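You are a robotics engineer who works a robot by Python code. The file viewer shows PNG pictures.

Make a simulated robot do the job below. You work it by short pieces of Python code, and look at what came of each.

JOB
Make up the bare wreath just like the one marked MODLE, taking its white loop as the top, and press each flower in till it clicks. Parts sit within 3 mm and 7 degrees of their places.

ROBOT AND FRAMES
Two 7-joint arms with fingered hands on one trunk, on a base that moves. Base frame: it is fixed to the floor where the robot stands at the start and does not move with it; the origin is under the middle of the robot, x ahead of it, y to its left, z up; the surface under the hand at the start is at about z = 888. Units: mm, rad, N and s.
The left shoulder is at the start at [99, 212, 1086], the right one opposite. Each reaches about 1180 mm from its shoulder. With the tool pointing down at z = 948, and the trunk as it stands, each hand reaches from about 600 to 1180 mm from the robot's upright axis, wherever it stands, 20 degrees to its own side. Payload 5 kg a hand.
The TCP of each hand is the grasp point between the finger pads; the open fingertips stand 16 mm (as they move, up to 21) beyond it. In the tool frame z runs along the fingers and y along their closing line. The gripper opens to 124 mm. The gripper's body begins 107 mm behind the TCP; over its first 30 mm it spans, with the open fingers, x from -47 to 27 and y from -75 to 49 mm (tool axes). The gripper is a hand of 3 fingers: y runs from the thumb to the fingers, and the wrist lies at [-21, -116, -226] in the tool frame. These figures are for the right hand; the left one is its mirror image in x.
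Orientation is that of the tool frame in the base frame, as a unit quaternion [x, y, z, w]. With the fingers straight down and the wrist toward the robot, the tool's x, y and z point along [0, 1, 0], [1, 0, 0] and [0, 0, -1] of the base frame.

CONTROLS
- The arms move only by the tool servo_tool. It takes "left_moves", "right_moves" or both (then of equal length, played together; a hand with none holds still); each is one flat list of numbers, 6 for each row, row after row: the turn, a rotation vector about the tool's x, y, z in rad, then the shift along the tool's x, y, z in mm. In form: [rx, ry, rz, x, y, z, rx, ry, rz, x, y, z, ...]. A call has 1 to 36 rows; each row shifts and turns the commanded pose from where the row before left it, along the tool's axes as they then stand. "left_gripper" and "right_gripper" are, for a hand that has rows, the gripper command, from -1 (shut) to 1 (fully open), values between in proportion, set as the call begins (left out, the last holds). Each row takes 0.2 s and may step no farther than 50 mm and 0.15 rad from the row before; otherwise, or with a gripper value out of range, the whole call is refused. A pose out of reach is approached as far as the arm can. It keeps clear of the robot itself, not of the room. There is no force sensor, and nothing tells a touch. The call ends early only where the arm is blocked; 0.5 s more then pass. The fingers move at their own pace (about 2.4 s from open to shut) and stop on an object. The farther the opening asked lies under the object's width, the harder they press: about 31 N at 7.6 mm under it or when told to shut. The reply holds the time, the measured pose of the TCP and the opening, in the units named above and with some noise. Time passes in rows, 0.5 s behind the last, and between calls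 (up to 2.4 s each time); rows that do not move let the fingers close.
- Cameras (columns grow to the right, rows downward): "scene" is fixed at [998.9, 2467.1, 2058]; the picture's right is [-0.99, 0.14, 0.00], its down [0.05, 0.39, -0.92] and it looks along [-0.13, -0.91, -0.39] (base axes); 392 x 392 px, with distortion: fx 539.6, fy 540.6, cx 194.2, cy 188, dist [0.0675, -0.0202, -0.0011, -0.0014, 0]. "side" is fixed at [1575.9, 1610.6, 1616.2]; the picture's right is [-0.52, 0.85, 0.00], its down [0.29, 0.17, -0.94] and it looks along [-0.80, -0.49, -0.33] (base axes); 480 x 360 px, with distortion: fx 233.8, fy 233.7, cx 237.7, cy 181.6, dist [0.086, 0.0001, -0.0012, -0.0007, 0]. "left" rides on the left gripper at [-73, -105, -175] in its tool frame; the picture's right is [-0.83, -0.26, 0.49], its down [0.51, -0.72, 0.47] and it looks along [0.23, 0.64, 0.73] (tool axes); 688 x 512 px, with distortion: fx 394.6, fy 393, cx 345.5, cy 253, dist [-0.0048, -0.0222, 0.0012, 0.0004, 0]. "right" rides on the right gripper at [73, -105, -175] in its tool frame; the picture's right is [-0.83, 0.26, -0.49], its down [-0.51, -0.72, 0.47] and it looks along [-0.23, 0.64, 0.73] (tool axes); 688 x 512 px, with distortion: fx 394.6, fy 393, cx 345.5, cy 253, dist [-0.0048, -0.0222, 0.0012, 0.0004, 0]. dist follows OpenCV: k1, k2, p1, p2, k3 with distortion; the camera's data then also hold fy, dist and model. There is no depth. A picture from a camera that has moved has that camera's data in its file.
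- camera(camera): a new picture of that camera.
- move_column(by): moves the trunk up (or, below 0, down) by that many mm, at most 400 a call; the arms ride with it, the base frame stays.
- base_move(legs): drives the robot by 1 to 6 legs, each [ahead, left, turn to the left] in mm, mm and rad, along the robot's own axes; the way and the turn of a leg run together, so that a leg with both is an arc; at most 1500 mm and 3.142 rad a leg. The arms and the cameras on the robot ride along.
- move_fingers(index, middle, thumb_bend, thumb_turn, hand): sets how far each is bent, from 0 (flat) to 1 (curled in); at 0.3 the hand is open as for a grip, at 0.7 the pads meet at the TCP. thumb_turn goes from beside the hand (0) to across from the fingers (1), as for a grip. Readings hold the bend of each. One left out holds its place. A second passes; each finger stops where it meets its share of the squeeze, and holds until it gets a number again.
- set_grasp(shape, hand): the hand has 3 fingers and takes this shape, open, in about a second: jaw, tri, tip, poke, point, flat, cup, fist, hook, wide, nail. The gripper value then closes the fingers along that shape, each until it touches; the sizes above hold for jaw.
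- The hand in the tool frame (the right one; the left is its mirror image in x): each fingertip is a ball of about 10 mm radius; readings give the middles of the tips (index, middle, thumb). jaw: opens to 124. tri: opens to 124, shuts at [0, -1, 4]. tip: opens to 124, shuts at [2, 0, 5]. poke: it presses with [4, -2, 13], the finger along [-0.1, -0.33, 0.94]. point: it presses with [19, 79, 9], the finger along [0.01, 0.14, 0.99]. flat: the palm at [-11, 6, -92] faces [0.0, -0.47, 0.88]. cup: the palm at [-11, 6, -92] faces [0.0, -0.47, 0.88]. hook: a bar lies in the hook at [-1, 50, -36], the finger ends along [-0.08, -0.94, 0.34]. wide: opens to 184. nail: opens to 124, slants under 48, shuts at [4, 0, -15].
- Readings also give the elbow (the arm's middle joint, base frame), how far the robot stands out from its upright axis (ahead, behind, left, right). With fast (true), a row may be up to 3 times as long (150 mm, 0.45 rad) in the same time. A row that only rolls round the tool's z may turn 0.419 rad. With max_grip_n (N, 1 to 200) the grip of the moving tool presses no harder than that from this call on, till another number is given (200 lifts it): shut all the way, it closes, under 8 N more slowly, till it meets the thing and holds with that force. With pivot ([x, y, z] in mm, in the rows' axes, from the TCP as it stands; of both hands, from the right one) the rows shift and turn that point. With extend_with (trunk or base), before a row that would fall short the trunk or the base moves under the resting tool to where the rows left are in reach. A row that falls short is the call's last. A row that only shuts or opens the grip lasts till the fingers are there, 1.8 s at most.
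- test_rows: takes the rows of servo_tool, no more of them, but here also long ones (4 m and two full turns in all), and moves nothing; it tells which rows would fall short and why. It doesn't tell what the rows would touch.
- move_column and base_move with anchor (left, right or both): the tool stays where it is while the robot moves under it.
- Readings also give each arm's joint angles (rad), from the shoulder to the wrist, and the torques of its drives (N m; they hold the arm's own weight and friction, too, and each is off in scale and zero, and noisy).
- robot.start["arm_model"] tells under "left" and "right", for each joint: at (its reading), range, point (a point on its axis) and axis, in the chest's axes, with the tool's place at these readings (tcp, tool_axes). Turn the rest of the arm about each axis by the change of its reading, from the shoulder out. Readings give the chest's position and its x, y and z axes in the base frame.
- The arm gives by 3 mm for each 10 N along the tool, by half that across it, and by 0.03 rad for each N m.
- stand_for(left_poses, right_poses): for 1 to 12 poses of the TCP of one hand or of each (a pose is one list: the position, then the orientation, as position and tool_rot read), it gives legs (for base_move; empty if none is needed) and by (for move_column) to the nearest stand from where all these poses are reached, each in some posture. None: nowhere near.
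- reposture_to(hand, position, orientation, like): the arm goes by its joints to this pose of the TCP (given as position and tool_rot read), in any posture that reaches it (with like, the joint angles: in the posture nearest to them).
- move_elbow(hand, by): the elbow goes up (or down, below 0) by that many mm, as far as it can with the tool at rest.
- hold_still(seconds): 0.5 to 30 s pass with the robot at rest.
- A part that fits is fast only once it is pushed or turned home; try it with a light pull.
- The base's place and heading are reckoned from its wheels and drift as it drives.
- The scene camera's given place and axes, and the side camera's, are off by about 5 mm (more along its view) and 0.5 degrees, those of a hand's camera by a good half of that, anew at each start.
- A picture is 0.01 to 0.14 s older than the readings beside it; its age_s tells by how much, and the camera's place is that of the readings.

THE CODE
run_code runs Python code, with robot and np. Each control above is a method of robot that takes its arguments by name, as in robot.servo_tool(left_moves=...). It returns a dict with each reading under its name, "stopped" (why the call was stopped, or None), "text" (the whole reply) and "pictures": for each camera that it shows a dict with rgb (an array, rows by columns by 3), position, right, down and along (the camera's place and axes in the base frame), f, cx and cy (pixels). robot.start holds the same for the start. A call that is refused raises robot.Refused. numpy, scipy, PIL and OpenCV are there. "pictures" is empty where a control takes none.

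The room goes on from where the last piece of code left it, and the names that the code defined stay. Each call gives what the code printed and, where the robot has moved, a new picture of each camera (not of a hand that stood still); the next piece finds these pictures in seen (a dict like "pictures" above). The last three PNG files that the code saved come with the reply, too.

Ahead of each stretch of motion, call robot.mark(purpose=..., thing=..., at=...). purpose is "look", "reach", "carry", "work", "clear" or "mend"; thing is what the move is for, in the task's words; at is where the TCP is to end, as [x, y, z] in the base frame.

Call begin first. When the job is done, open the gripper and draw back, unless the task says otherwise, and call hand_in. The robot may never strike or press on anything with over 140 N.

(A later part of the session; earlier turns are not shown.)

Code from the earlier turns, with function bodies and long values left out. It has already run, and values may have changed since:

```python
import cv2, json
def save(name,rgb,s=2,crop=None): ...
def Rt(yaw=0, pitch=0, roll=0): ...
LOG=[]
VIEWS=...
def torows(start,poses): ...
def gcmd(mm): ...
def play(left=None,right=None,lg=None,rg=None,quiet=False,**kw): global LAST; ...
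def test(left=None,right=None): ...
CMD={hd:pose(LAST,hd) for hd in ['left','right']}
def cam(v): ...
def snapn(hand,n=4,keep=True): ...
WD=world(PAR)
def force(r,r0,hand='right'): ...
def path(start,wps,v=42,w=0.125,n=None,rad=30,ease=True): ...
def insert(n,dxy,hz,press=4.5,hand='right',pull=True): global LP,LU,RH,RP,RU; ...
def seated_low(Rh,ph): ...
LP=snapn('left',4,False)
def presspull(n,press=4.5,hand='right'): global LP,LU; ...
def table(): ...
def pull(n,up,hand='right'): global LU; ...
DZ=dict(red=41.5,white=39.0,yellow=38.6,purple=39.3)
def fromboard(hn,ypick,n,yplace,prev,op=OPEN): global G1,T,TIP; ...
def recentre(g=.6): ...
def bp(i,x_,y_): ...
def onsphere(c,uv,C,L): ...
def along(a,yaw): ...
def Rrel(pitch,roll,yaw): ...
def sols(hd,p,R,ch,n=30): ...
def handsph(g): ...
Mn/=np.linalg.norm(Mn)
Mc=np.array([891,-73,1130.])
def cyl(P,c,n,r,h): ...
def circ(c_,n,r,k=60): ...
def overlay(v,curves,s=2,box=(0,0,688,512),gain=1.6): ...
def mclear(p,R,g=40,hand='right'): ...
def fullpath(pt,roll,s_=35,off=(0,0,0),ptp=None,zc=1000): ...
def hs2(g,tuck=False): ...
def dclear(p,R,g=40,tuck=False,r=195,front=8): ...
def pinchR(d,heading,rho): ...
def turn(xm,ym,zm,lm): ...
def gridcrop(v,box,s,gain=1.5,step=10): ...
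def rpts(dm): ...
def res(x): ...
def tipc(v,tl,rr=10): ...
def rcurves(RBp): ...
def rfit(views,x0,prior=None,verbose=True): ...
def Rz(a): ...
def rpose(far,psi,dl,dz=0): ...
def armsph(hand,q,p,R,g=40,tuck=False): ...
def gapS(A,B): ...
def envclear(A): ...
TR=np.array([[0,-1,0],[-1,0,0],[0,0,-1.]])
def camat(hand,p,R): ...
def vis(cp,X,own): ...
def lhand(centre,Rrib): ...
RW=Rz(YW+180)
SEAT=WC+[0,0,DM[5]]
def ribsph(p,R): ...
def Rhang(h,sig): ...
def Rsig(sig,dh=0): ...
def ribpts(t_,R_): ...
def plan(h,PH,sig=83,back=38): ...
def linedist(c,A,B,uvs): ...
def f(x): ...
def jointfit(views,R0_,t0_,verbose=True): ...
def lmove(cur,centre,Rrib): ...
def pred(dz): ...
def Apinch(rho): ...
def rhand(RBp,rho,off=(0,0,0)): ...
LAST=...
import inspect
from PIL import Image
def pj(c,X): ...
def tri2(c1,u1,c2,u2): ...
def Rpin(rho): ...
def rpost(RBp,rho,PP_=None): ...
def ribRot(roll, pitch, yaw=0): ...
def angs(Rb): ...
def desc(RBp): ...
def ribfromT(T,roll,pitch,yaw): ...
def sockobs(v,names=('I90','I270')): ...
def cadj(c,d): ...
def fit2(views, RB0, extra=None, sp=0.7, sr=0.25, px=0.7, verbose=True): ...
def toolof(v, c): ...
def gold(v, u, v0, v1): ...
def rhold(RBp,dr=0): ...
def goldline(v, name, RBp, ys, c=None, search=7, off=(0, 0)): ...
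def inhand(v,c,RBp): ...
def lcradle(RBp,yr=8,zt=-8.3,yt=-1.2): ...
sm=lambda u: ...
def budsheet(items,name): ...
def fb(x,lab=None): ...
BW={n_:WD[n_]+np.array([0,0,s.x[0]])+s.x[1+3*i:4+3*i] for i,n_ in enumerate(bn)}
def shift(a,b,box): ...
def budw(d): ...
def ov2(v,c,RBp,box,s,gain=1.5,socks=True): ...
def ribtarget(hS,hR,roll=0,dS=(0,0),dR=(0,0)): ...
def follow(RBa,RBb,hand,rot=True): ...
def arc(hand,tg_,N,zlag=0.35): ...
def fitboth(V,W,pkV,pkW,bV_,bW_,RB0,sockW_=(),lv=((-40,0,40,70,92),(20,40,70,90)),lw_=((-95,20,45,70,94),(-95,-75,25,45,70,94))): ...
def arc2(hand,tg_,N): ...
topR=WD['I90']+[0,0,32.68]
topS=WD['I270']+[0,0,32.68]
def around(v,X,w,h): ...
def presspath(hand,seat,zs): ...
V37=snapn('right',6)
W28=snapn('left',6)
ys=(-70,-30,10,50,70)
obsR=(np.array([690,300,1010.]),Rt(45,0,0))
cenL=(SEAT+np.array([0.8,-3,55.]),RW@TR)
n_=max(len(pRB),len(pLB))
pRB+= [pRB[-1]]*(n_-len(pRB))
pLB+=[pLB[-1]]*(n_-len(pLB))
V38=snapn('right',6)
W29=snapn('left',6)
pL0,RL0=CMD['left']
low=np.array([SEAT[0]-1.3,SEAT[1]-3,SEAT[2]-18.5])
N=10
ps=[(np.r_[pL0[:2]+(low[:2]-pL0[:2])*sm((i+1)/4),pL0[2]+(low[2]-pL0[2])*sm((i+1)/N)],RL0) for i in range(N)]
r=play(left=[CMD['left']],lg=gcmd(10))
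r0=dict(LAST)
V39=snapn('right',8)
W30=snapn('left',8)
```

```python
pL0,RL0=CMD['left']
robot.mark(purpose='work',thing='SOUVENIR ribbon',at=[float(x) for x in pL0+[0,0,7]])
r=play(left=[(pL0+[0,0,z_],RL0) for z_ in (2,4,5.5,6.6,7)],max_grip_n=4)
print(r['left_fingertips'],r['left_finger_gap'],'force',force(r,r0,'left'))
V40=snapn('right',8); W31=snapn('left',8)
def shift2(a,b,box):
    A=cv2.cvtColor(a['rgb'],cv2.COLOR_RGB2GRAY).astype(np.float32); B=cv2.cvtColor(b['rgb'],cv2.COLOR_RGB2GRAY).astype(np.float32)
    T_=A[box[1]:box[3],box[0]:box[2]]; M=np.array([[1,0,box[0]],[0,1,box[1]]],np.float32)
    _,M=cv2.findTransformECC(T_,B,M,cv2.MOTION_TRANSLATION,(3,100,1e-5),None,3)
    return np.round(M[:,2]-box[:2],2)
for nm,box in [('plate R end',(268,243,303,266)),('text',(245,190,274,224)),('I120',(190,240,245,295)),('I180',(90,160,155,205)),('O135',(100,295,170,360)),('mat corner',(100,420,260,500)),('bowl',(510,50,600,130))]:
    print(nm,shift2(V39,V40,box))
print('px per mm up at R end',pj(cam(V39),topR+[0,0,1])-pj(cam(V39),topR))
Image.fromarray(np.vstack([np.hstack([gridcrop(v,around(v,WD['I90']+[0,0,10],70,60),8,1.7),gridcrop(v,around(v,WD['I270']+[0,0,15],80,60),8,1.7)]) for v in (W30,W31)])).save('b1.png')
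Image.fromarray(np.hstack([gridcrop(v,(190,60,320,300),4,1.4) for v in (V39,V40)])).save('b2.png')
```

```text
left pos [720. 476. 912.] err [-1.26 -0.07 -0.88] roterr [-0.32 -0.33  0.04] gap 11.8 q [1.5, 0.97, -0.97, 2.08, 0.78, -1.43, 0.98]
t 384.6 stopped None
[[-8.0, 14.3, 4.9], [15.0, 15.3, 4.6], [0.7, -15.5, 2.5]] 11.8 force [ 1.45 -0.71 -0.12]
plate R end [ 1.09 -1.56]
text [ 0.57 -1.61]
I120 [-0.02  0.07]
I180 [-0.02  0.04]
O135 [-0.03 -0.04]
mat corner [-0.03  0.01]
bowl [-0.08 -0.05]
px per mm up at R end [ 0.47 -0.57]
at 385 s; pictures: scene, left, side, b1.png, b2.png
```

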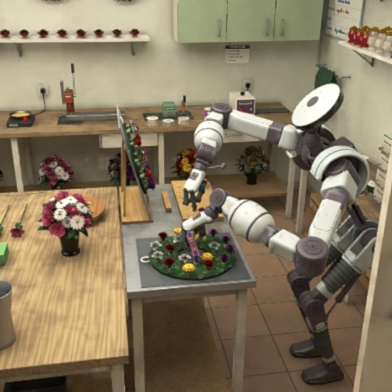

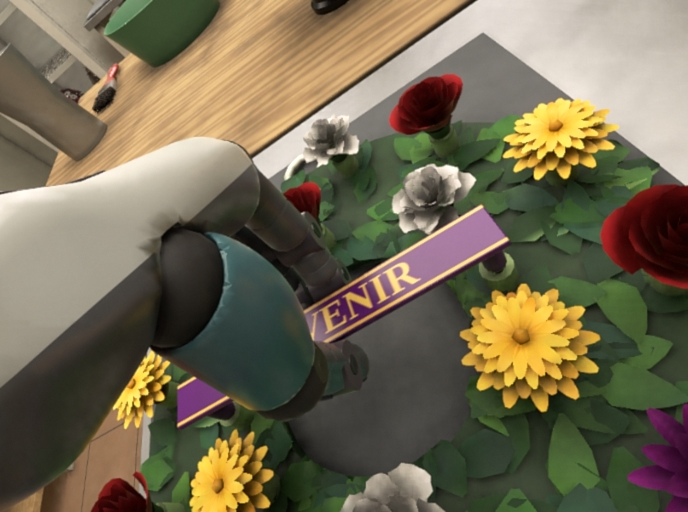

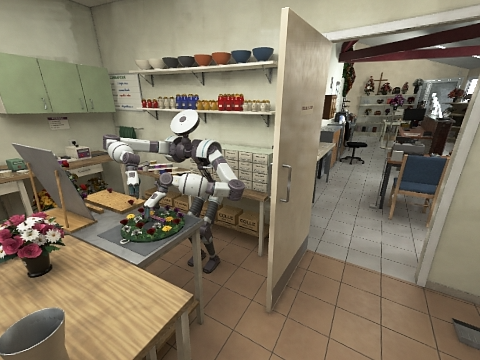

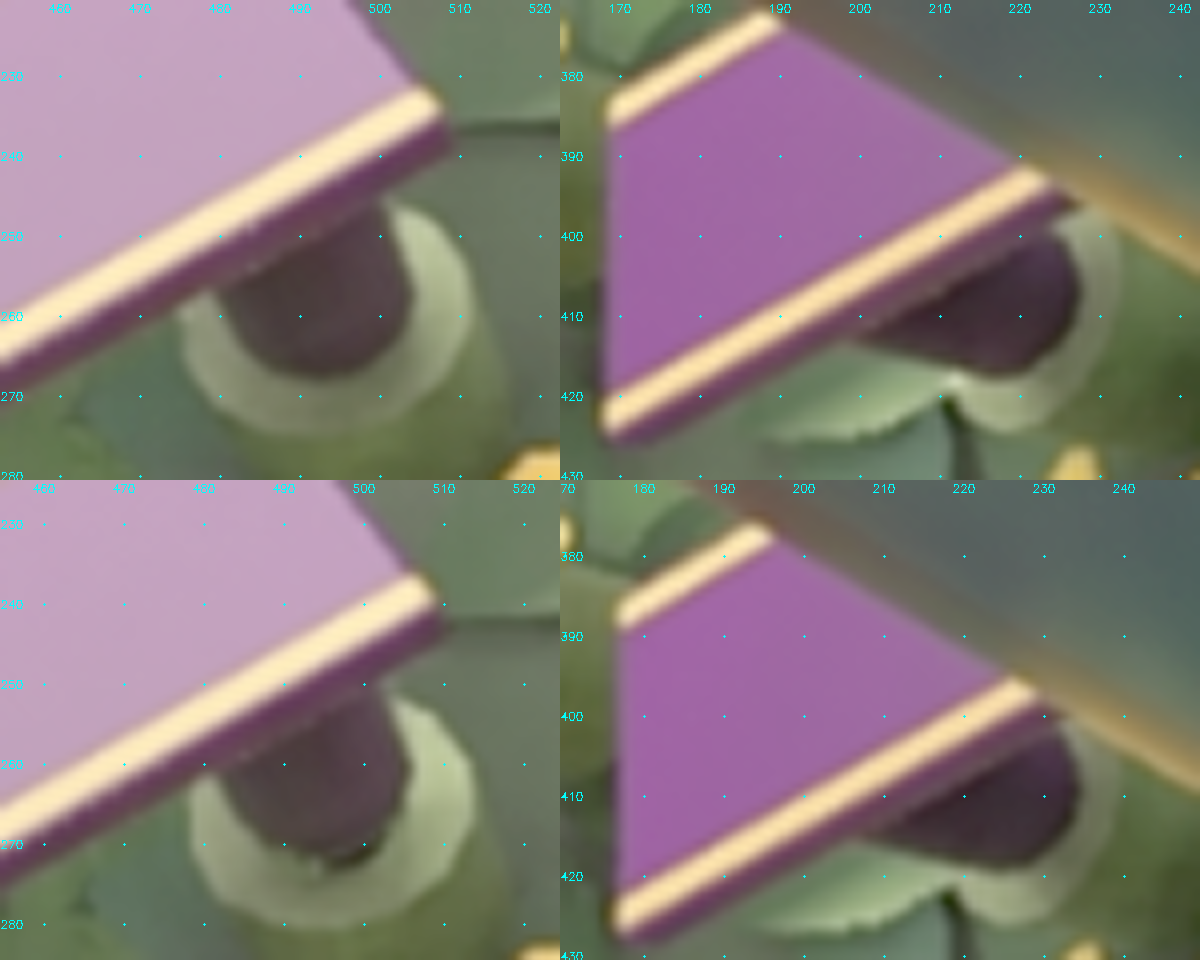

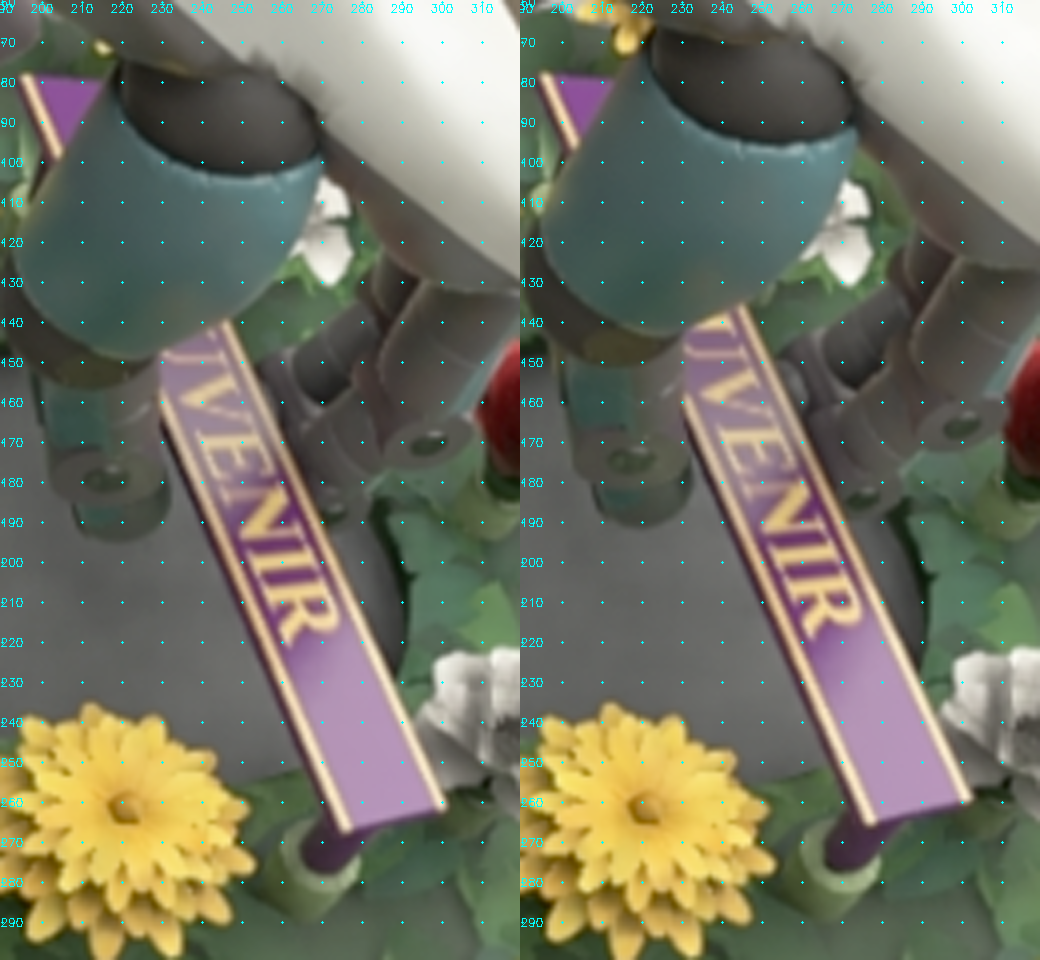

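```python
print(len(LOG), type(LOG[0]))
e=LOG[40]
print([type(x) for x in e] if isinstance(e,(list,tuple)) else e.keys())
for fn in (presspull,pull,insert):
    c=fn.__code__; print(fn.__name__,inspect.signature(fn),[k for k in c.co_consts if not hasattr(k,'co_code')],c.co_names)
print('seated_low',seated_low if not callable(seated_low) else 'fn','DZ',DZ)
```

```text
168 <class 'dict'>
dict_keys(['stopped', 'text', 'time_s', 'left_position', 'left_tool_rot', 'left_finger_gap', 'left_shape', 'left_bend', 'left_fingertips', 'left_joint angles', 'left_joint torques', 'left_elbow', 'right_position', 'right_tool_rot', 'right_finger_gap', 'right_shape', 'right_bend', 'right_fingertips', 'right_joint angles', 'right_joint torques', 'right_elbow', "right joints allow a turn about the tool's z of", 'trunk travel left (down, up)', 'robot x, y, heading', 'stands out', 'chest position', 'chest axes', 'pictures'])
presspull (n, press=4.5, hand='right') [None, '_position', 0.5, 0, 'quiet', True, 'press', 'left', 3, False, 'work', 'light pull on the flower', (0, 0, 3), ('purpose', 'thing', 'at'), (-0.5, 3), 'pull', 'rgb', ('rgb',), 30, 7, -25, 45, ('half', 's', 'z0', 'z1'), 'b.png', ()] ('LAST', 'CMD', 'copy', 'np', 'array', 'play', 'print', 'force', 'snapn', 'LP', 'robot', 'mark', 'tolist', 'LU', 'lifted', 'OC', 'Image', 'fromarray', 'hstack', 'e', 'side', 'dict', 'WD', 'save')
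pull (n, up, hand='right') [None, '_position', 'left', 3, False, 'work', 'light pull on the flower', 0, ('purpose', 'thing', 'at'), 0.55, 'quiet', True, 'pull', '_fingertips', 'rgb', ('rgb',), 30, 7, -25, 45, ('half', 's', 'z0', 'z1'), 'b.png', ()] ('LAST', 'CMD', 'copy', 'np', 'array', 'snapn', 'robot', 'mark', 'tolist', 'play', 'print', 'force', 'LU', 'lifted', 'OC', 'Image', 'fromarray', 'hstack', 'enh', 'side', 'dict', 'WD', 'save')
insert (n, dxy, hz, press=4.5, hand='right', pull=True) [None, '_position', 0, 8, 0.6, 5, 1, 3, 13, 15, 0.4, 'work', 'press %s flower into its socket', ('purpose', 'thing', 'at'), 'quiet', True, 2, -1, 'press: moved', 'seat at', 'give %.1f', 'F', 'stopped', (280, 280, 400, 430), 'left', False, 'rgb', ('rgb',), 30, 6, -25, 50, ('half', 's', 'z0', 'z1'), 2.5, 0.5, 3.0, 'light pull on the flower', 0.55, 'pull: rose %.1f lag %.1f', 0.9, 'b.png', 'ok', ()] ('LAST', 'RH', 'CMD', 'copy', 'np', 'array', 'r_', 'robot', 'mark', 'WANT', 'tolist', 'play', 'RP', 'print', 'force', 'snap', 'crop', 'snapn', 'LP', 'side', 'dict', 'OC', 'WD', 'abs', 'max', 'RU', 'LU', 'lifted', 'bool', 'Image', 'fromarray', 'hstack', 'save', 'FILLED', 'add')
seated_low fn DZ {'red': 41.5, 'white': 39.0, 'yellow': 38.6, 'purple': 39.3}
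at 385 s; pictures: none, as the robot has not moved
```

```python
prev=None
for i,e in enumerate(LOG[:75]):
    for h_ in ('right','left'):
        p_=np.array(e[h_+'_position'])
        d={n_:np.linalg.norm(p_[:2]-WD[n_][:2]) for n_ in WD if n_[0] in 'IO'}
        n_=min(d,key=d.get)
        if d[n_]<25 and p_[2]<960:
            try: F=force(e,LOG[i-1],h_)
            except Exception as ex: F=None
            print(i,e['time_s'],h_,n_,'z-sock %.1f'%(p_[2]-891.7),'gap',e[h_+'_finger_gap'],e[h_+'_shape'],'dF',F)
```

```text
5 17.9 right O105 z-sock 49.2 gap 42.0 jaw dF [ 5.12 11.68  6.6 ]
6 19.4 right O105 z-sock 24.0 gap 41.9 jaw dF [-1.74  1.52  1.04]
7 20.0 right O105 z-sock 24.2 gap 41.7 jaw dF [-1.95 -3.5  -5.22]
8 20.7 right O105 z-sock 25.2 gap 41.8 jaw dF [3.3  3.62 8.4 ]
9 21.8 right O105 z-sock 27.0 gap 57.9 jaw dF [ 0.18 -0.97 -3.41]
12 31.1 right I120 z-sock 53.7 gap 42.4 jaw dF [3.61 4.87 9.94]
13 32.9 right I120 z-sock 23.4 gap 42.9 jaw dF [ 0.87  2.73 -7.78]
14 33.7 right I120 z-sock 25.7 gap 42.5 jaw dF [-0.71 -3.2  11.95]
15 35.0 right I120 z-sock 27.7 gap 55.7 jaw dF [-1.58  1.25 -4.12]
19 43.9 right O15 z-sock 53.0 gap 42.0 jaw dF [ 0.39 -3.22  2.94]
20 45.8 right O15 z-sock 21.0 gap 42.1 jaw dF [-0.14  2.68 -3.92]
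21 46.4 right O15 z-sock 22.3 gap 42.1 jaw dF [-0.29  0.64 10.07]
22 47.7 right O15 z-sock 24.4 gap 56.3 jaw dF [ 0.34 -0.16 -6.56]
27 61.0 right O135 z-sock 55.1 gap 42.8 jaw dF [ 7.37 -6.49  3.12]
28 62.7 right O135 z-sock 21.9 gap 42.8 jaw dF [ 1.07  4.26 -9.67]
29 63.5 right O135 z-sock 26.0 gap 42.2 jaw dF [-1.76 -2.09 11.21]
30 64.9 right O135 z-sock 26.5 gap 55.4 jaw dF [ 0.03 -1.55 -1.25]
35 77.8 right O165 z-sock 57.4 gap 40.9 jaw dF [  3.33 -18.09   7.77]
36 79.7 right O165 z-sock 24.2 gap 40.9 jaw dF [-0.53  4.45 -6.93]
37 80.5 right O165 z-sock 26.2 gap 40.7 jaw dF [ 1.21 -1.76  9.87]
38 81.7 right O165 z-sock 27.0 gap 54.7 jaw dF [-0.98 -1.06 -4.82]
44 98.2 right I240 z-sock 41.5 gap 39.0 fingers dF [ 0.68  2.48 -0.29]
46 103.4 right I240 z-sock 23.5 gap 67.4 jaw dF [-1.93  2.63 14.33]
47 104.7 right I240 z-sock 24.0 gap 45.0 jaw dF [-0.34  1.11 -0.92]
48 105.3 right I240 z-sock 21.1 gap 43.7 jaw dF [ 2.49  2.42 -6.59]
49 106.1 right I240 z-sock 23.2 gap 43.4 jaw dF [-1.16 -2.47 10.32]
50 107.4 right I240 z-sock 25.5 gap 56.6 jaw dF [ 0.18 -0.17 -4.74]
53 115.1 right O75 z-sock 53.8 gap 42.2 jaw dF [ 1.54 -1.89  3.71]
54 116.9 right O75 z-sock 20.9 gap 41.8 jaw dF [ 0.32  2.22 -4.09]
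55 117.5 right O75 z-sock 22.7 gap 41.1 jaw dF [1.98 0.82 6.98]
56 118.9 right O75 z-sock 24.4 gap 57.1 jaw dF [-2.44 -4.05 -2.18]
59 127.7 right O45 z-sock 54.8 gap 41.2 jaw dF [-1.63 -5.05 13.88]
60 129.7 right O45 z-sock 17.1 gap 39.0 jaw dF [ 3.7  -0.64 -1.35]
61 130.5 right O45 z-sock 20.7 gap 38.3 jaw dF [-0.88 -0.26  4.03]
62 132.0 right O45 z-sock 21.5 gap 58.5 jaw dF [-1.9   2.32 -2.17]
65 142.0 right I60 z-sock 56.2 gap 42.6 jaw dF [-0.53 -5.7  11.34]
66 143.9 right I60 z-sock 23.2 gap 42.7 jaw dF [ 0.41 -1.76 -4.2 ]
67 144.8 right I60 z-sock 24.9 gap 42.3 jaw dF [-1.89 -1.6  10.58]
68 146.0 right I60 z-sock 26.7 gap 57.1 jaw dF [-2.1   0.56 -3.92]
71 155.9 right I0 z-sock 60.0 gap 41.0 jaw dF [-1.35 -9.29 23.85]
72 157.7 right I0 z-sock 25.5 gap 41.0 jaw dF [-3.5  -2.41 -4.76]
73 158.4 right I0 z-sock 25.3 gap 40.6 jaw dF [ 0.86 -1.29  8.75]
74 159.8 right I0 z-sock 27.0 gap 56.1 jaw dF [ 1.94  5.29 -5.74]
at 385 s; pictures: none, as the robot has not moved
```

```python
pL0,RL0=CMD['left']
robot.mark(purpose='clear',thing='SOUVENIR ribbon',at=[float(x) for x in pL0+[0,0,-3]])
r=play(left=[(pL0+[0,0,z_],RL0) for z_ in (-1.5,-3,-3)],lg=gcmd(44),max_grip_n=200)
V41=snapn('right',10); W32=snapn('left',6)
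BOX=[('plate R end',(268,243,303,266)),('text',(245,190,274,224)),('S corner',(190,73,206,92)),('I120',(190,240,245,295)),('O135',(100,295,170,360)),('bowl',(510,50,600,130))]
for nm,box in BOX:
    try: print(nm,shift2(V39,V41,box),' pulled:',shift2(V39,V40,box),' V38:',shift2(V39,V38,box) if nm!='S corner' else '')
    except Exception as ex: print(nm,'fail')
print('px per mm up at S end',pj(cam(V39),topS+[0,0,1])-pj(cam(V39),topS))
Image.fromarray(np.hstack([gridcrop(v,(185,65,225,105),10,1.4) for v in (V39,V40,V41)])).save('b1.png')
Image.fromarray(np.hstack([gridcrop(v,(255,245,305,295),8,1.6) for v in (V39,V40,V41)])).save('b2.png')
```

```text
left pos [720.9 475.6 909. ] err [-0.36 -0.47 -0.88] roterr [-0.32 -0.33  0.04] gap 43.8 q [1.5, 0.97, -0.97, 2.08, 0.78, -1.43, 0.98]
t 385.7 stopped None
plate R end [-0.04  0.17]  pulled: [ 1.09 -1.56]  V38: [-0.12  0.06]
text [0.05 0.27]  pulled: [ 0.57 -1.61]  V38: [-0.11 -0.03]
S corner [-0.33 -0.74]  pulled: [-0.11 -0.23]  V38: 
I120 [0.03 0.02]  pulled: [-0.02  0.07]  V38: [-0.09  0.05]
O135 [0.02 0.01]  pulled: [-0.03 -0.04]  V38: [0.  0.1]
bowl [-0.02 -0.01]  pulled: [-0.08 -0.05]  V38: [-0.1  -0.01]
px per mm up at S end [ 0.27 -0.82]
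at 386 s; pictures: scene, left, side, b1.png, b2.png
```

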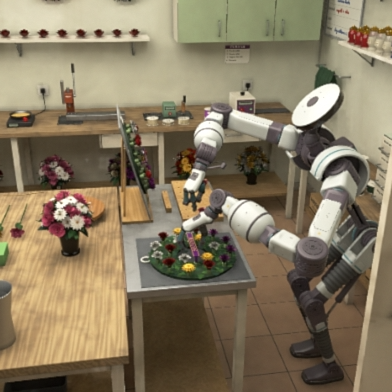

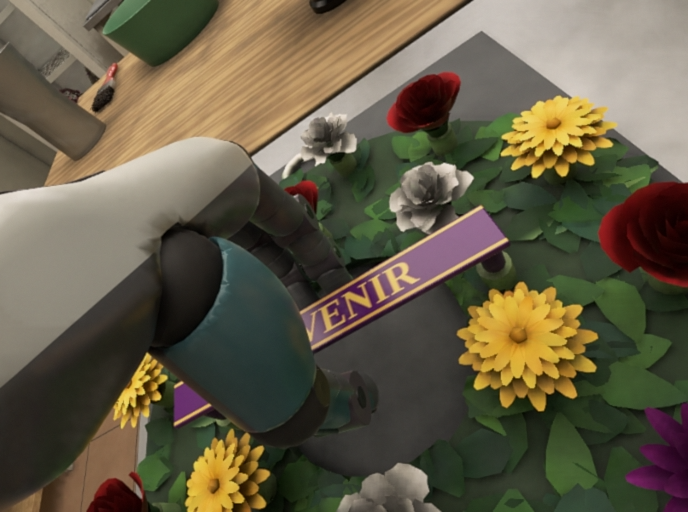

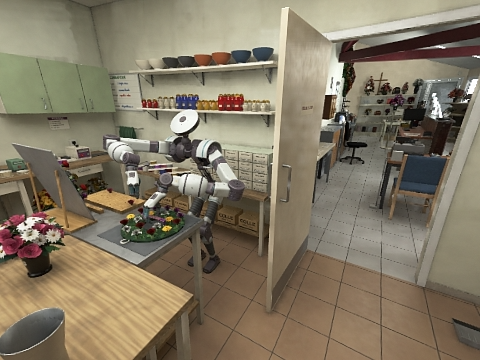

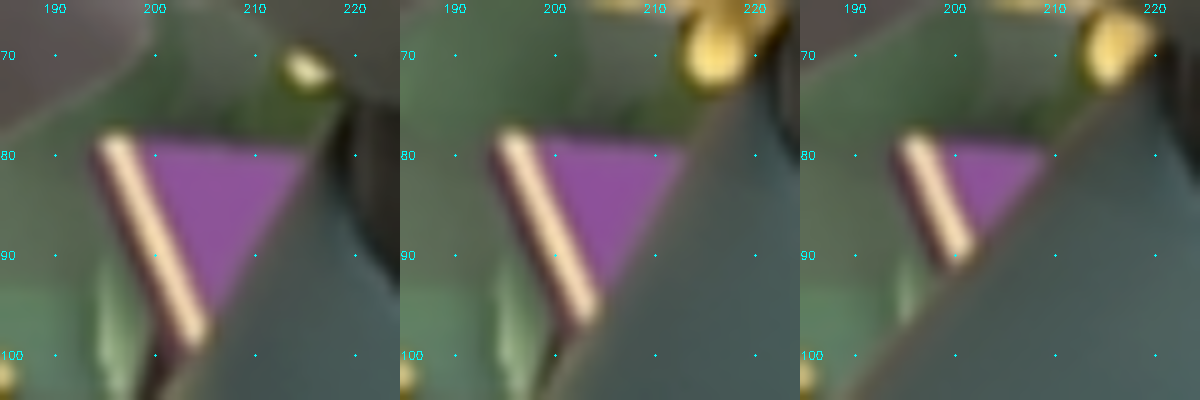

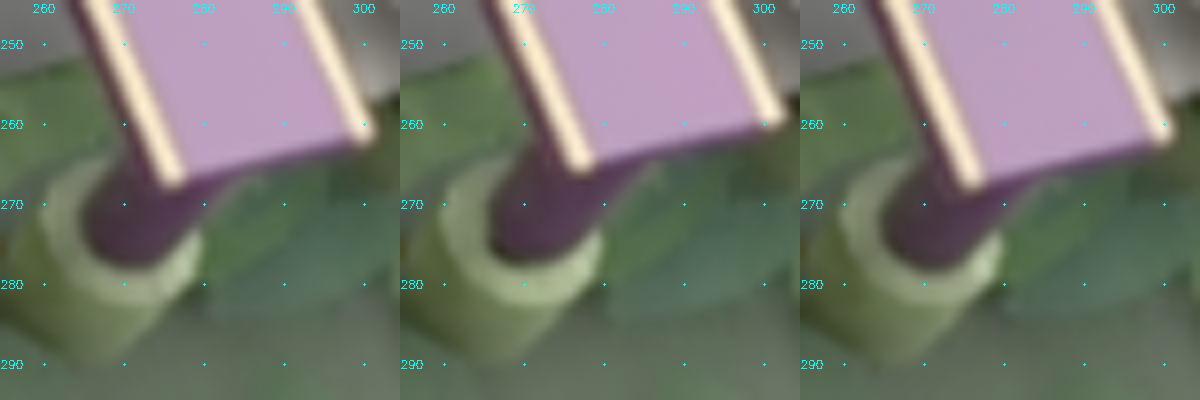

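```python
print(len(VIEWS))
sel=[]
for i,v in enumerate(VIEWS):
    if 'tcp' in v: sel.append((i,v.get('hand'),np.round(v['tcp'][0]).tolist()))
print(sel[25:75])
for i in range(43,52): print(i,LOG[i]['time_s'],list(LOG[i]['pictures'].keys()),LOG[i]['right_position'],LOG[i]['left_position'])
```

```text
178
[(25, 'right', [836.0, -266.0, 948.0]), (26, 'right', [835.0, -262.0, 898.0]), (27, 'right', [834.0, -264.0, 897.0]), (28, 'right', [612.0, 367.0, 947.0]), (29, 'right', [612.0, 365.0, 914.0]), (30, 'right', [761.0, -284.0, 948.0]), (31, 'right', [761.0, -282.0, 899.0]), (32, 'right', [762.0, -284.0, 899.0]), (33, 'right', [567.0, 438.0, 949.0]), (34, 'right', [568.0, 437.0, 916.0]), (35, 'right', [761.0, -217.0, 930.0]), (36, 'right', [762.0, -214.0, 888.0]), (37, 'right', [762.0, -213.0, 894.0]), (38, 'right', [758.0, -214.0, 950.0]), (39, 'right', [659.0, 301.0, 1007.0]), (40, 'right', [652.0, 574.0, 952.0]), (41, 'right', [654.0, 576.0, 933.0]), (42, 'right', [650.0, 578.0, 916.0]), (43, 'right', [675.0, 565.0, 915.0]), (44, 'right', [713.0, 215.0, 898.0]), (45, 'right', [713.0, 214.0, 898.0]), (46, 'right', [763.0, 328.0, 946.0]), (47, 'right', [765.0, 329.0, 913.0]), (48, 'right', [598.0, 210.0, 899.0]), (49, 'right', [599.0, 210.0, 899.0]), (50, 'right', [835.0, 372.0, 946.0]), (51, 'right', [836.0, 372.0, 909.0]), (52, 'right', [836.0, 372.0, 909.0]), (53, 'right', [700.0, -75.0, 913.0]), (54, 'right', [700.0, -74.0, 912.0]), (55, 'right', [768.0, 400.0, 948.0]), (56, 'right', [769.0, 400.0, 915.0]), (57, 'right', [559.0, -6.0, 916.0]), (58, 'right', [558.0, -6.0, 913.0]), (59, 'right', [814.0, 484.0, 952.0]), (60, 'right', [815.0, 483.0, 917.0]), (61, 'right', [630.0, -75.0, 911.0]), (62, 'right', [629.0, -74.0, 912.0]), (63, 'right', [630.0, 480.0, 949.0]),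 (64, 'right', [630.0, 481.0, 916.0]), (65, 'right', [779.0, 117.0, 902.0]), (66, 'right', [779.0, 117.0, 900.0]), (67, 'right', [565.0, 521.0, 946.0]), (68, 'right', [567.0, 520.0, 915.0]), (69, 'right', [925.0, 215.0, 899.0]), (70, 'right', [926.0, 214.0, 899.0]), (71, 'right', [606.0, 593.0, 949.0]), (72, 'right', [607.0, 591.0, 916.0]), (73, 'right', [632.0, -216.0, 914.0]), (74, 'right', [634.0, -215.0, 913.0])]
43 97.0 [] [652.2, 574.3, 952.1] [702.0, 744.8, 912.5]
44 98.2 [] [653.8, 575.6, 933.2] [702.1, 744.9, 912.6]
45 100.0 [] [650.5, 577.8, 916.4] [700.7, 744.8, 912.1]
46 103.4 [] [674.6, 565.0, 915.2] [702.3, 743.9, 912.6]
47 104.7 [] [673.8, 563.3, 915.7] [702.3, 743.8, 912.7]
48 105.3 [] [673.7, 564.7, 912.8] [702.0, 743.7, 913.1]
49 106.1 [] [674.0, 563.4, 914.9] [702.6, 744.0, 912.4]
50 107.4 [] [673.4, 564.6, 917.2] [702.2, 743.9, 912.6]
51 111.5 [] [712.7, 215.2, 897.6] [702.4, 743.9, 912.6]
at 386 s; pictures: none, as the robot has not moved
```

```python
found={}
def scan(nm,o,depth=0):
    if isinstance(o,dict):
        if 'rgb' in o and 'position' in o:
            found.setdefault(id(o['rgb']),(nm,o)); return
        if depth<2:
            for k_,v in list(o.items()): scan(f'{nm}[{k_}]',v,depth+1)
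    elif isinstance(o,(list,tuple)) and depth<2 and len(o)<400:
        for k_,v in enumerate(o): scan(f'{nm}[{k_}]',v,depth+1)
for k_,v in list(globals().items()):
    if k_ not in('found',): scan(k_,v)
ref=LP['I240'] if isinstance(LP,dict) and 'I240' in LP else None
print(type(LP), list(LP.keys()) if isinstance(LP,dict) else None)
c0=np.array(ref['position']) if ref is not None else None; print(c0)
L_=[(nm,o) for nm,o in found.values() if c0 is not None and np.linalg.norm(np.array(o['position'])-c0)<4]
print([(nm,o.get('id')) for nm,o in L_])
```

```text
<class 'dict'> ['position', 'right', 'down', 'along', 'f', 'cx', 'cy', 'fy', 'dist', 'model', 'age_s', 'rgb', 'hand', 'tcp', 'cmd', 'q', 'id']
None
[]
at 386 s; pictures: none, as the robot has not moved
```

```python
L_=[(nm,o) for nm,o in found.values() if 'tcp' in o and o.get('hand')=='left' and np.linalg.norm(o['tcp'][0]-np.array([702,744,912.6]))<6]
print([(nm,o.get('id')) for nm,o in L_])
L2_=[(nm,o) for nm,o in found.values() if 'tcp' in o and o.get('hand')=='right' and np.linalg.norm(o['tcp'][0][:2]-np.array([665,570]))<30]
print([(nm,o.get('id'),np.round(o['tcp'][0])) for nm,o in L2_])
L_.sort(key=lambda a:a[1].get('id') or 0)
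ims=[]
for nm,o in L_[:8]:
    b=around(o,WD['I240']+[0,0,12],80,80); im=gridcrop(o,b,4,1.7).copy(); cv2.putText(im,f"{nm} {o.get('id')}",(5,310),0,0.6,(255,255,255),1); ims.append(im)
if ims:
    ims+=[np.zeros_like(ims[0])]*(-len(ims)%4)
    Image.fromarray(np.vstack([np.hstack(ims[i:i+4]) for i in range(0,len(ims),4)])).save('b1.png')
```

```text
[('VIEWS[10]', 10), ('L7', 13), ('L8', 14), ('L9', 15), ('L10', 16), ('L11', 17), ('L', 101), ('OC', 10), ('LP', 94), ('LU', 94), ('OC5', 10), ('oc', 10)]
[('VIEWS[40]', 40, array([652., 574., 952.])), ('VIEWS[41]', 41, array([654., 576., 933.])), ('VIEWS[42]', 42, array([650., 578., 916.])), ('VIEWS[43]', 43, array([675., 565., 915.]))]
at 386 s; pictures: b1.png
```

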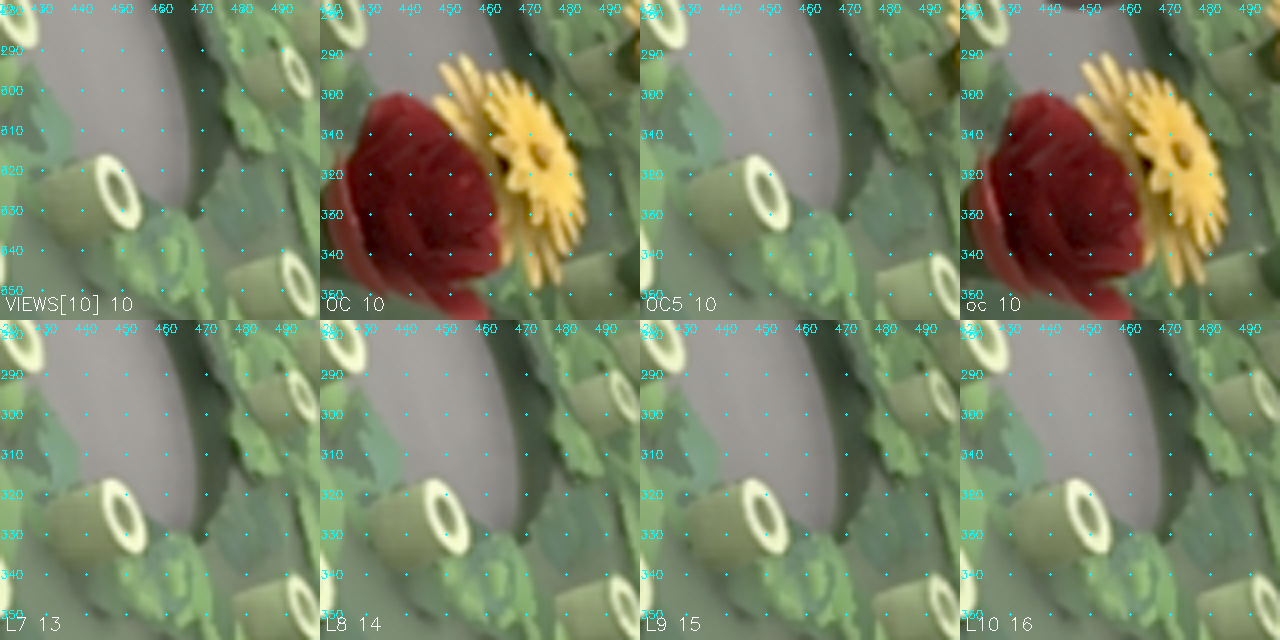

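```python
ims=[]
for i in (41,42,43):
    o=VIEWS[i]; c=cam(o); b=around(o,BW['I240'],130,130); im=gridcrop(o,b,3,1.3).copy()
    for dz_,col in((0,(255,0,0)),(5,(0,0,255))):
        q=(pj(c,BW['I240']+[0,0,dz_])-b[:2]+0.5)*3-0.5; cv2.circle(im,(int(q[0]),int(q[1])),3,col,1)
    ims.append(im); print(i,c['position'],pj(c,BW['I240']),pj(c,BW['I240']+[0,0,1])-pj(c,BW['I240']), 'fit' in o)
Image.fromarray(np.hstack(ims)).save('b1.png')
budsheet([(VIEWS[i],pj(cam(VIEWS[i]),BW['I240'])) for i in (42,43)],'b2.png')
Image.fromarray(np.hstack([VIEWS[42]['rgb'],VIEWS[43]['rgb']])).save('b3.png')
```

```text
41 [ 464.09  640.99 1021.23] [357.59 345.13] [ 0.12 -1.51] True
42 [ 462.12  645.71 1000.89] [363.5  318.77] [ 0.14 -1.55] False
43 [ 616.55  678.55 1092.42] [350.05 331.49] [ 0.92 -0.59] True
at 386 s; pictures: b1.png, b2.png, b3.png
```

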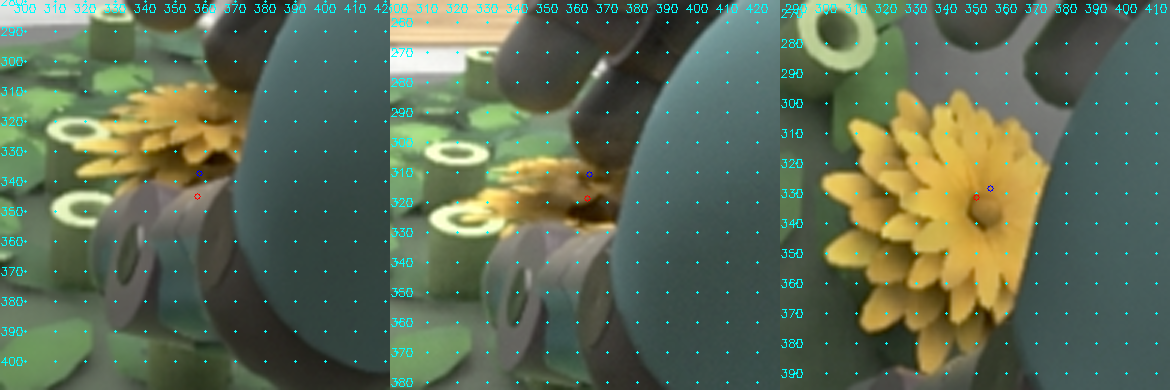

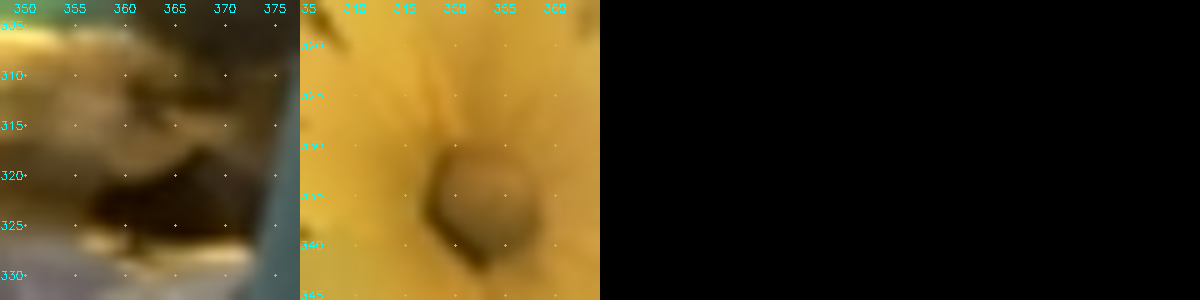

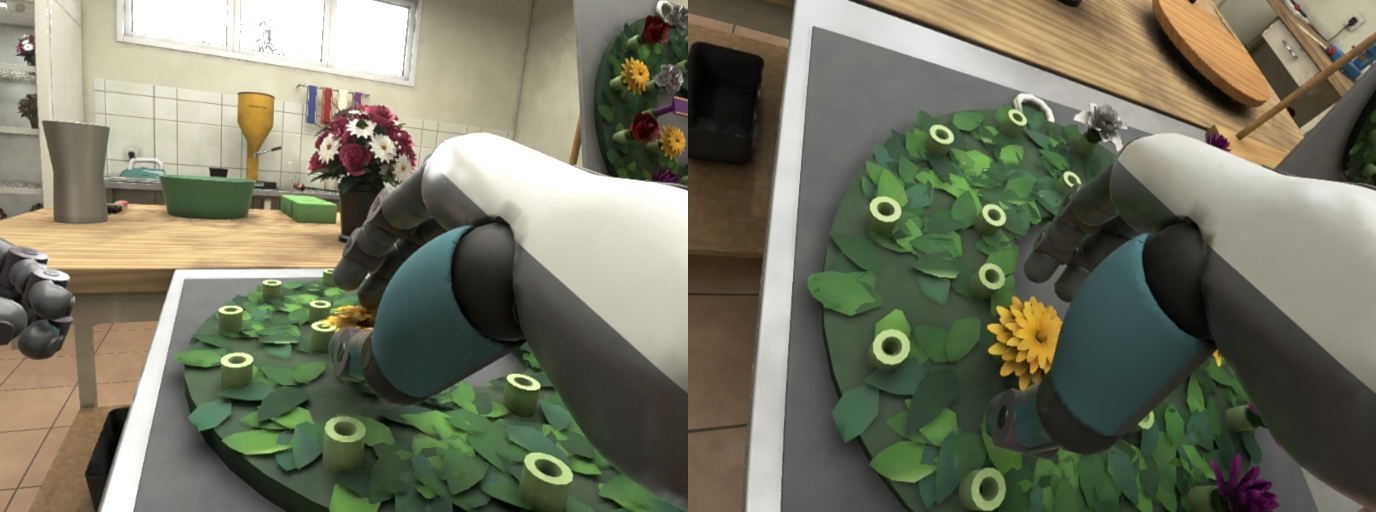

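```python
pL0,RL0=CMD['left']
endL=(np.array([640,640,1060.]),Rt(-20,0,0)); endR=(np.array([640,235,1060.]),Rt(40,0,0))
pLB=path(CMD['left'],[(pL0+[0,0,75],RL0),endL],v=32,rad=25)
pRB=path(CMD['right'],[endR],n=len(pLB))
g=[round(gapS(armsph('right',LAST['right_joint angles'],*a,g=0,tuck=True)[:104],armsph('left',LAST['left_joint angles'],*b,g=80))) for a,b in zip(pRB,pLB)]
print(g,[np.round(b[0]) for b in pLB])
print(envclear(armsph('right',LAST['right_joint angles'],*endR,g=124)),envclear(armsph('left',LAST['left_joint angles'],*endL,g=80)))
tt=robot.test_rows(left_moves=torows(CMD['left'],pLB),right_moves=torows(CMD['right'],pRB)) if False else test(left=pLB,right=pRB)
print(tt)
```

```text
[63, 64, 83, 122, 136, 141, 147, 154, 158, 160] [array([721., 476., 927.]), array([721., 476., 958.]), array([717., 486., 987.]), array([ 704.,  510., 1001.]), array([ 691.,  536., 1013.]), array([ 679.,  562., 1024.]), array([ 666.,  588., 1036.]), array([ 653.,  614., 1048.]), array([ 644.,  632., 1056.]), array([ 640.,  640., 1060.])]
{'model': 203, 'wreath': 118, 'door': 875, 'table': 185, 'easel': 236} {'model': 402, 'wreath': 117, 'door': 211, 'table': 174, 'easel': 423}
every row is in reach
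left fingertips at the last pose, as now bent (base frame): [[666.0, 621.0, 1054.0], [674.0, 644.0, 1054.0], [608.0, 652.0, 1056.0]]
right fingertips at the last pose, as now bent (base frame): [[640.0, 240.0, 1055.0], [646.0, 224.0, 1116.0], [632.0, 240.0, 1108.0]]
at 386 s; pictures: scene, side
```

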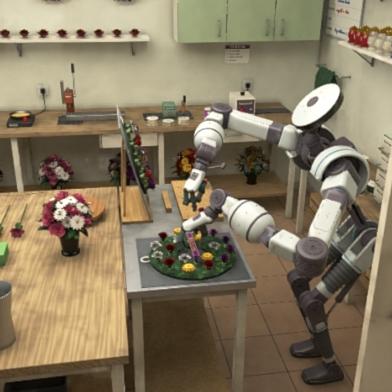

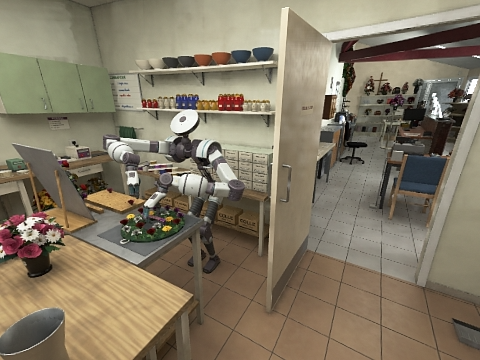

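```python
print(Mc,Mn)
sc_=[]
for nm,o in found.values():
    if o.get('hand') not in('left','right') or 'along' not in o: continue
    d=Mc-np.array(o['position']); D=np.linalg.norm(d)
    if d@np.array(o['along'])<=0.75*D: continue
    uv=pj(o,Mc)
    if 60<uv[0]<630 and 60<uv[1]<450: sc_.append((round(D),round(float(abs(d@Mn)/D),2),nm,uv.round(),o))
sc_.sort(key=lambda a:a[0]/max(a[1],0.1))
for a in sc_[:14]: print(a[:4])
ims=[a[4]['rgb'] for a in sc_[:4]]
ims+=[np.zeros_like(ims[0])]*(4-len(ims))
Image.fromarray(np.vstack([np.hstack(ims[:2]),np.hstack(ims[2:])])).save('b1.png')
```

```text
[ 891.  -73. 1130.] [-0.95 -0.04  0.31]
(425, 0.91, 'VIEWS[7]', array([512., 140.]))
(506, 0.98, 'VIEWS[2]', array([207., 216.]))
(520, 0.93, 'VIEWS[3]', array([375., 323.]))
(576, 0.9, 'VIEWS[5]', array([330., 377.]))
(446, 0.39, 'VIEWS[96]', array([592., 401.]))
(1008, 0.12, 'OC', array([613., 119.]))
(1008, 0.12, 'oc', array([613., 119.]))
(1009, 0.12, 'VIEWS[10]', array([614., 121.]))
(1009, 0.12, 'L7', array([615., 120.]))
(1009, 0.12, 'L8', array([615., 121.]))
(1009, 0.12, 'L9', array([615., 121.]))
(1009, 0.12, 'L10', array([615., 121.]))
(1009, 0.12, 'L11', array([616., 121.]))
(1009, 0.12, 'OC5', array([613., 120.]))
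at 386 s; pictures: b1.png
```

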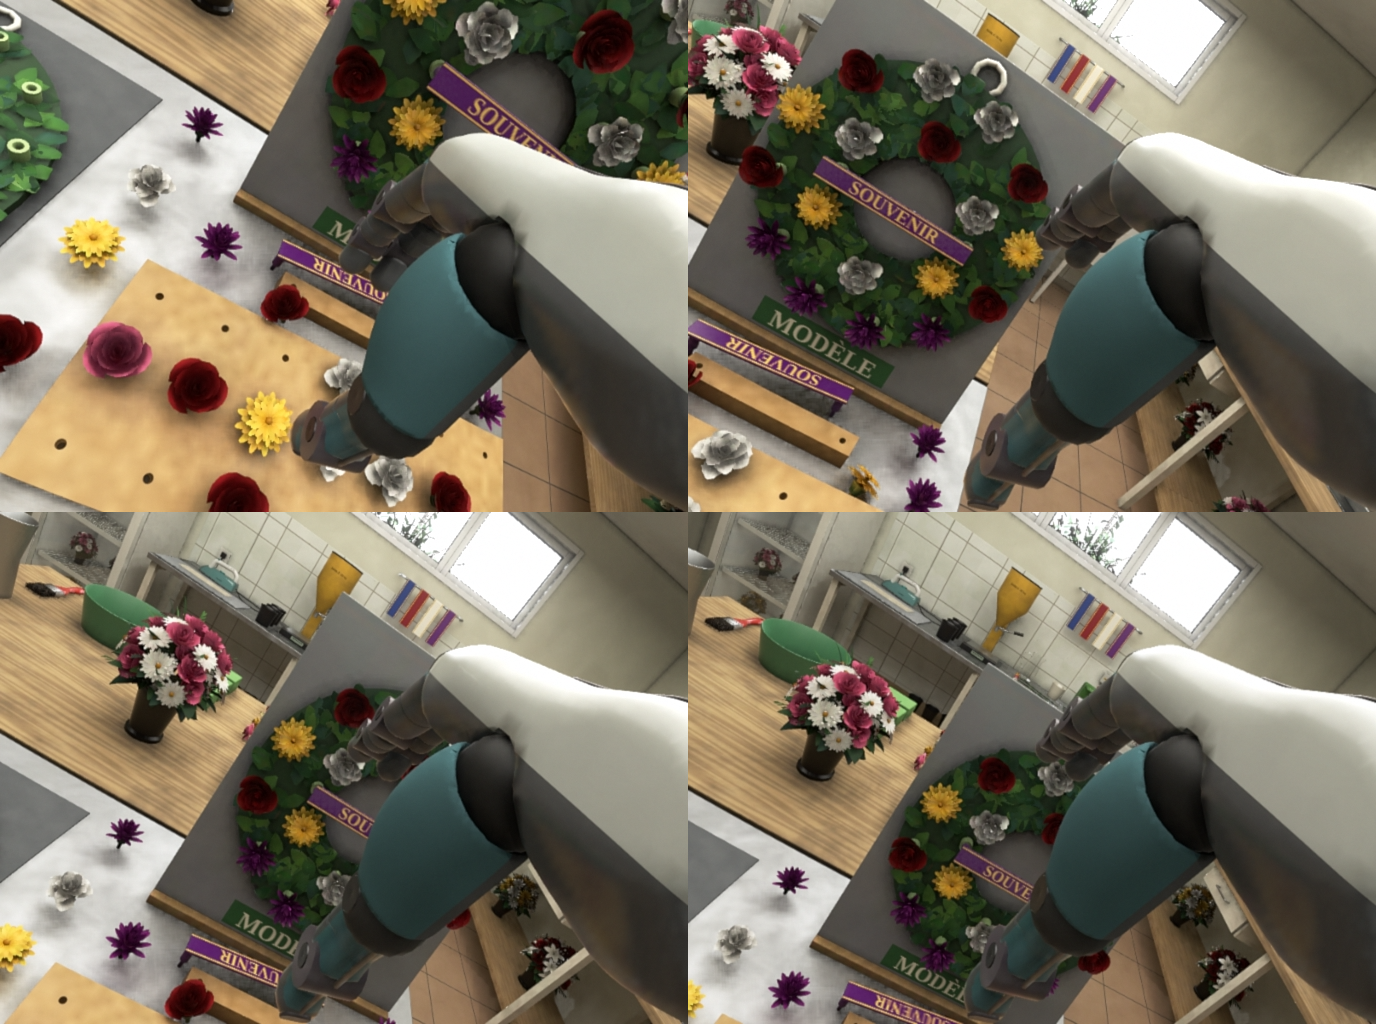

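```python
robot.mark(purpose='clear',thing='wreath',at=[float(x) for x in endL[0]])
r=play(left=pLB,right=pRB,lg=gcmd(80))
r=robot.set_grasp(shape='jaw',hand='right'); print(r['stopped'],r['right_finger_gap'],r['left_finger_gap'])
LAST.update({k:v for k,v in r.items() if k not in('pictures','text')})
V42=snapn('right',8); W33=snapn('left',8)
save('b1.png',W33['rgb'],s=2); save('b2.png',V42['rgb'],s=2)
budsheet([(v,np.clip(pj(cam(v),BW[n_]),16,[670,495])) for v in (W33,V42) for n_ in ('I120','I240','O285')],'b3.png')
```

```text
left pos [ 638.   640.2 1059.1] err [-2.   0.2 -0.9] roterr [-0.09 -0.07  0.05] gap 77.4 q [1.53, 1.42, -0.76, 2.09, 1.44, -1.21, 0.31]
right pos [ 641.5  236.4 1057.9] err [ 1.5  1.4 -2.1] roterr [-0.3  -0.37  0.2 ] gap 0.0 q [2.43, 0.78, -1.75, 2.14, -1.79, 1.0, -2.36]
t 388.3 stopped None
None 113.5 77.4
at 389 s; pictures: scene, right, left, side, b1.png, b2.png, b3.png
```

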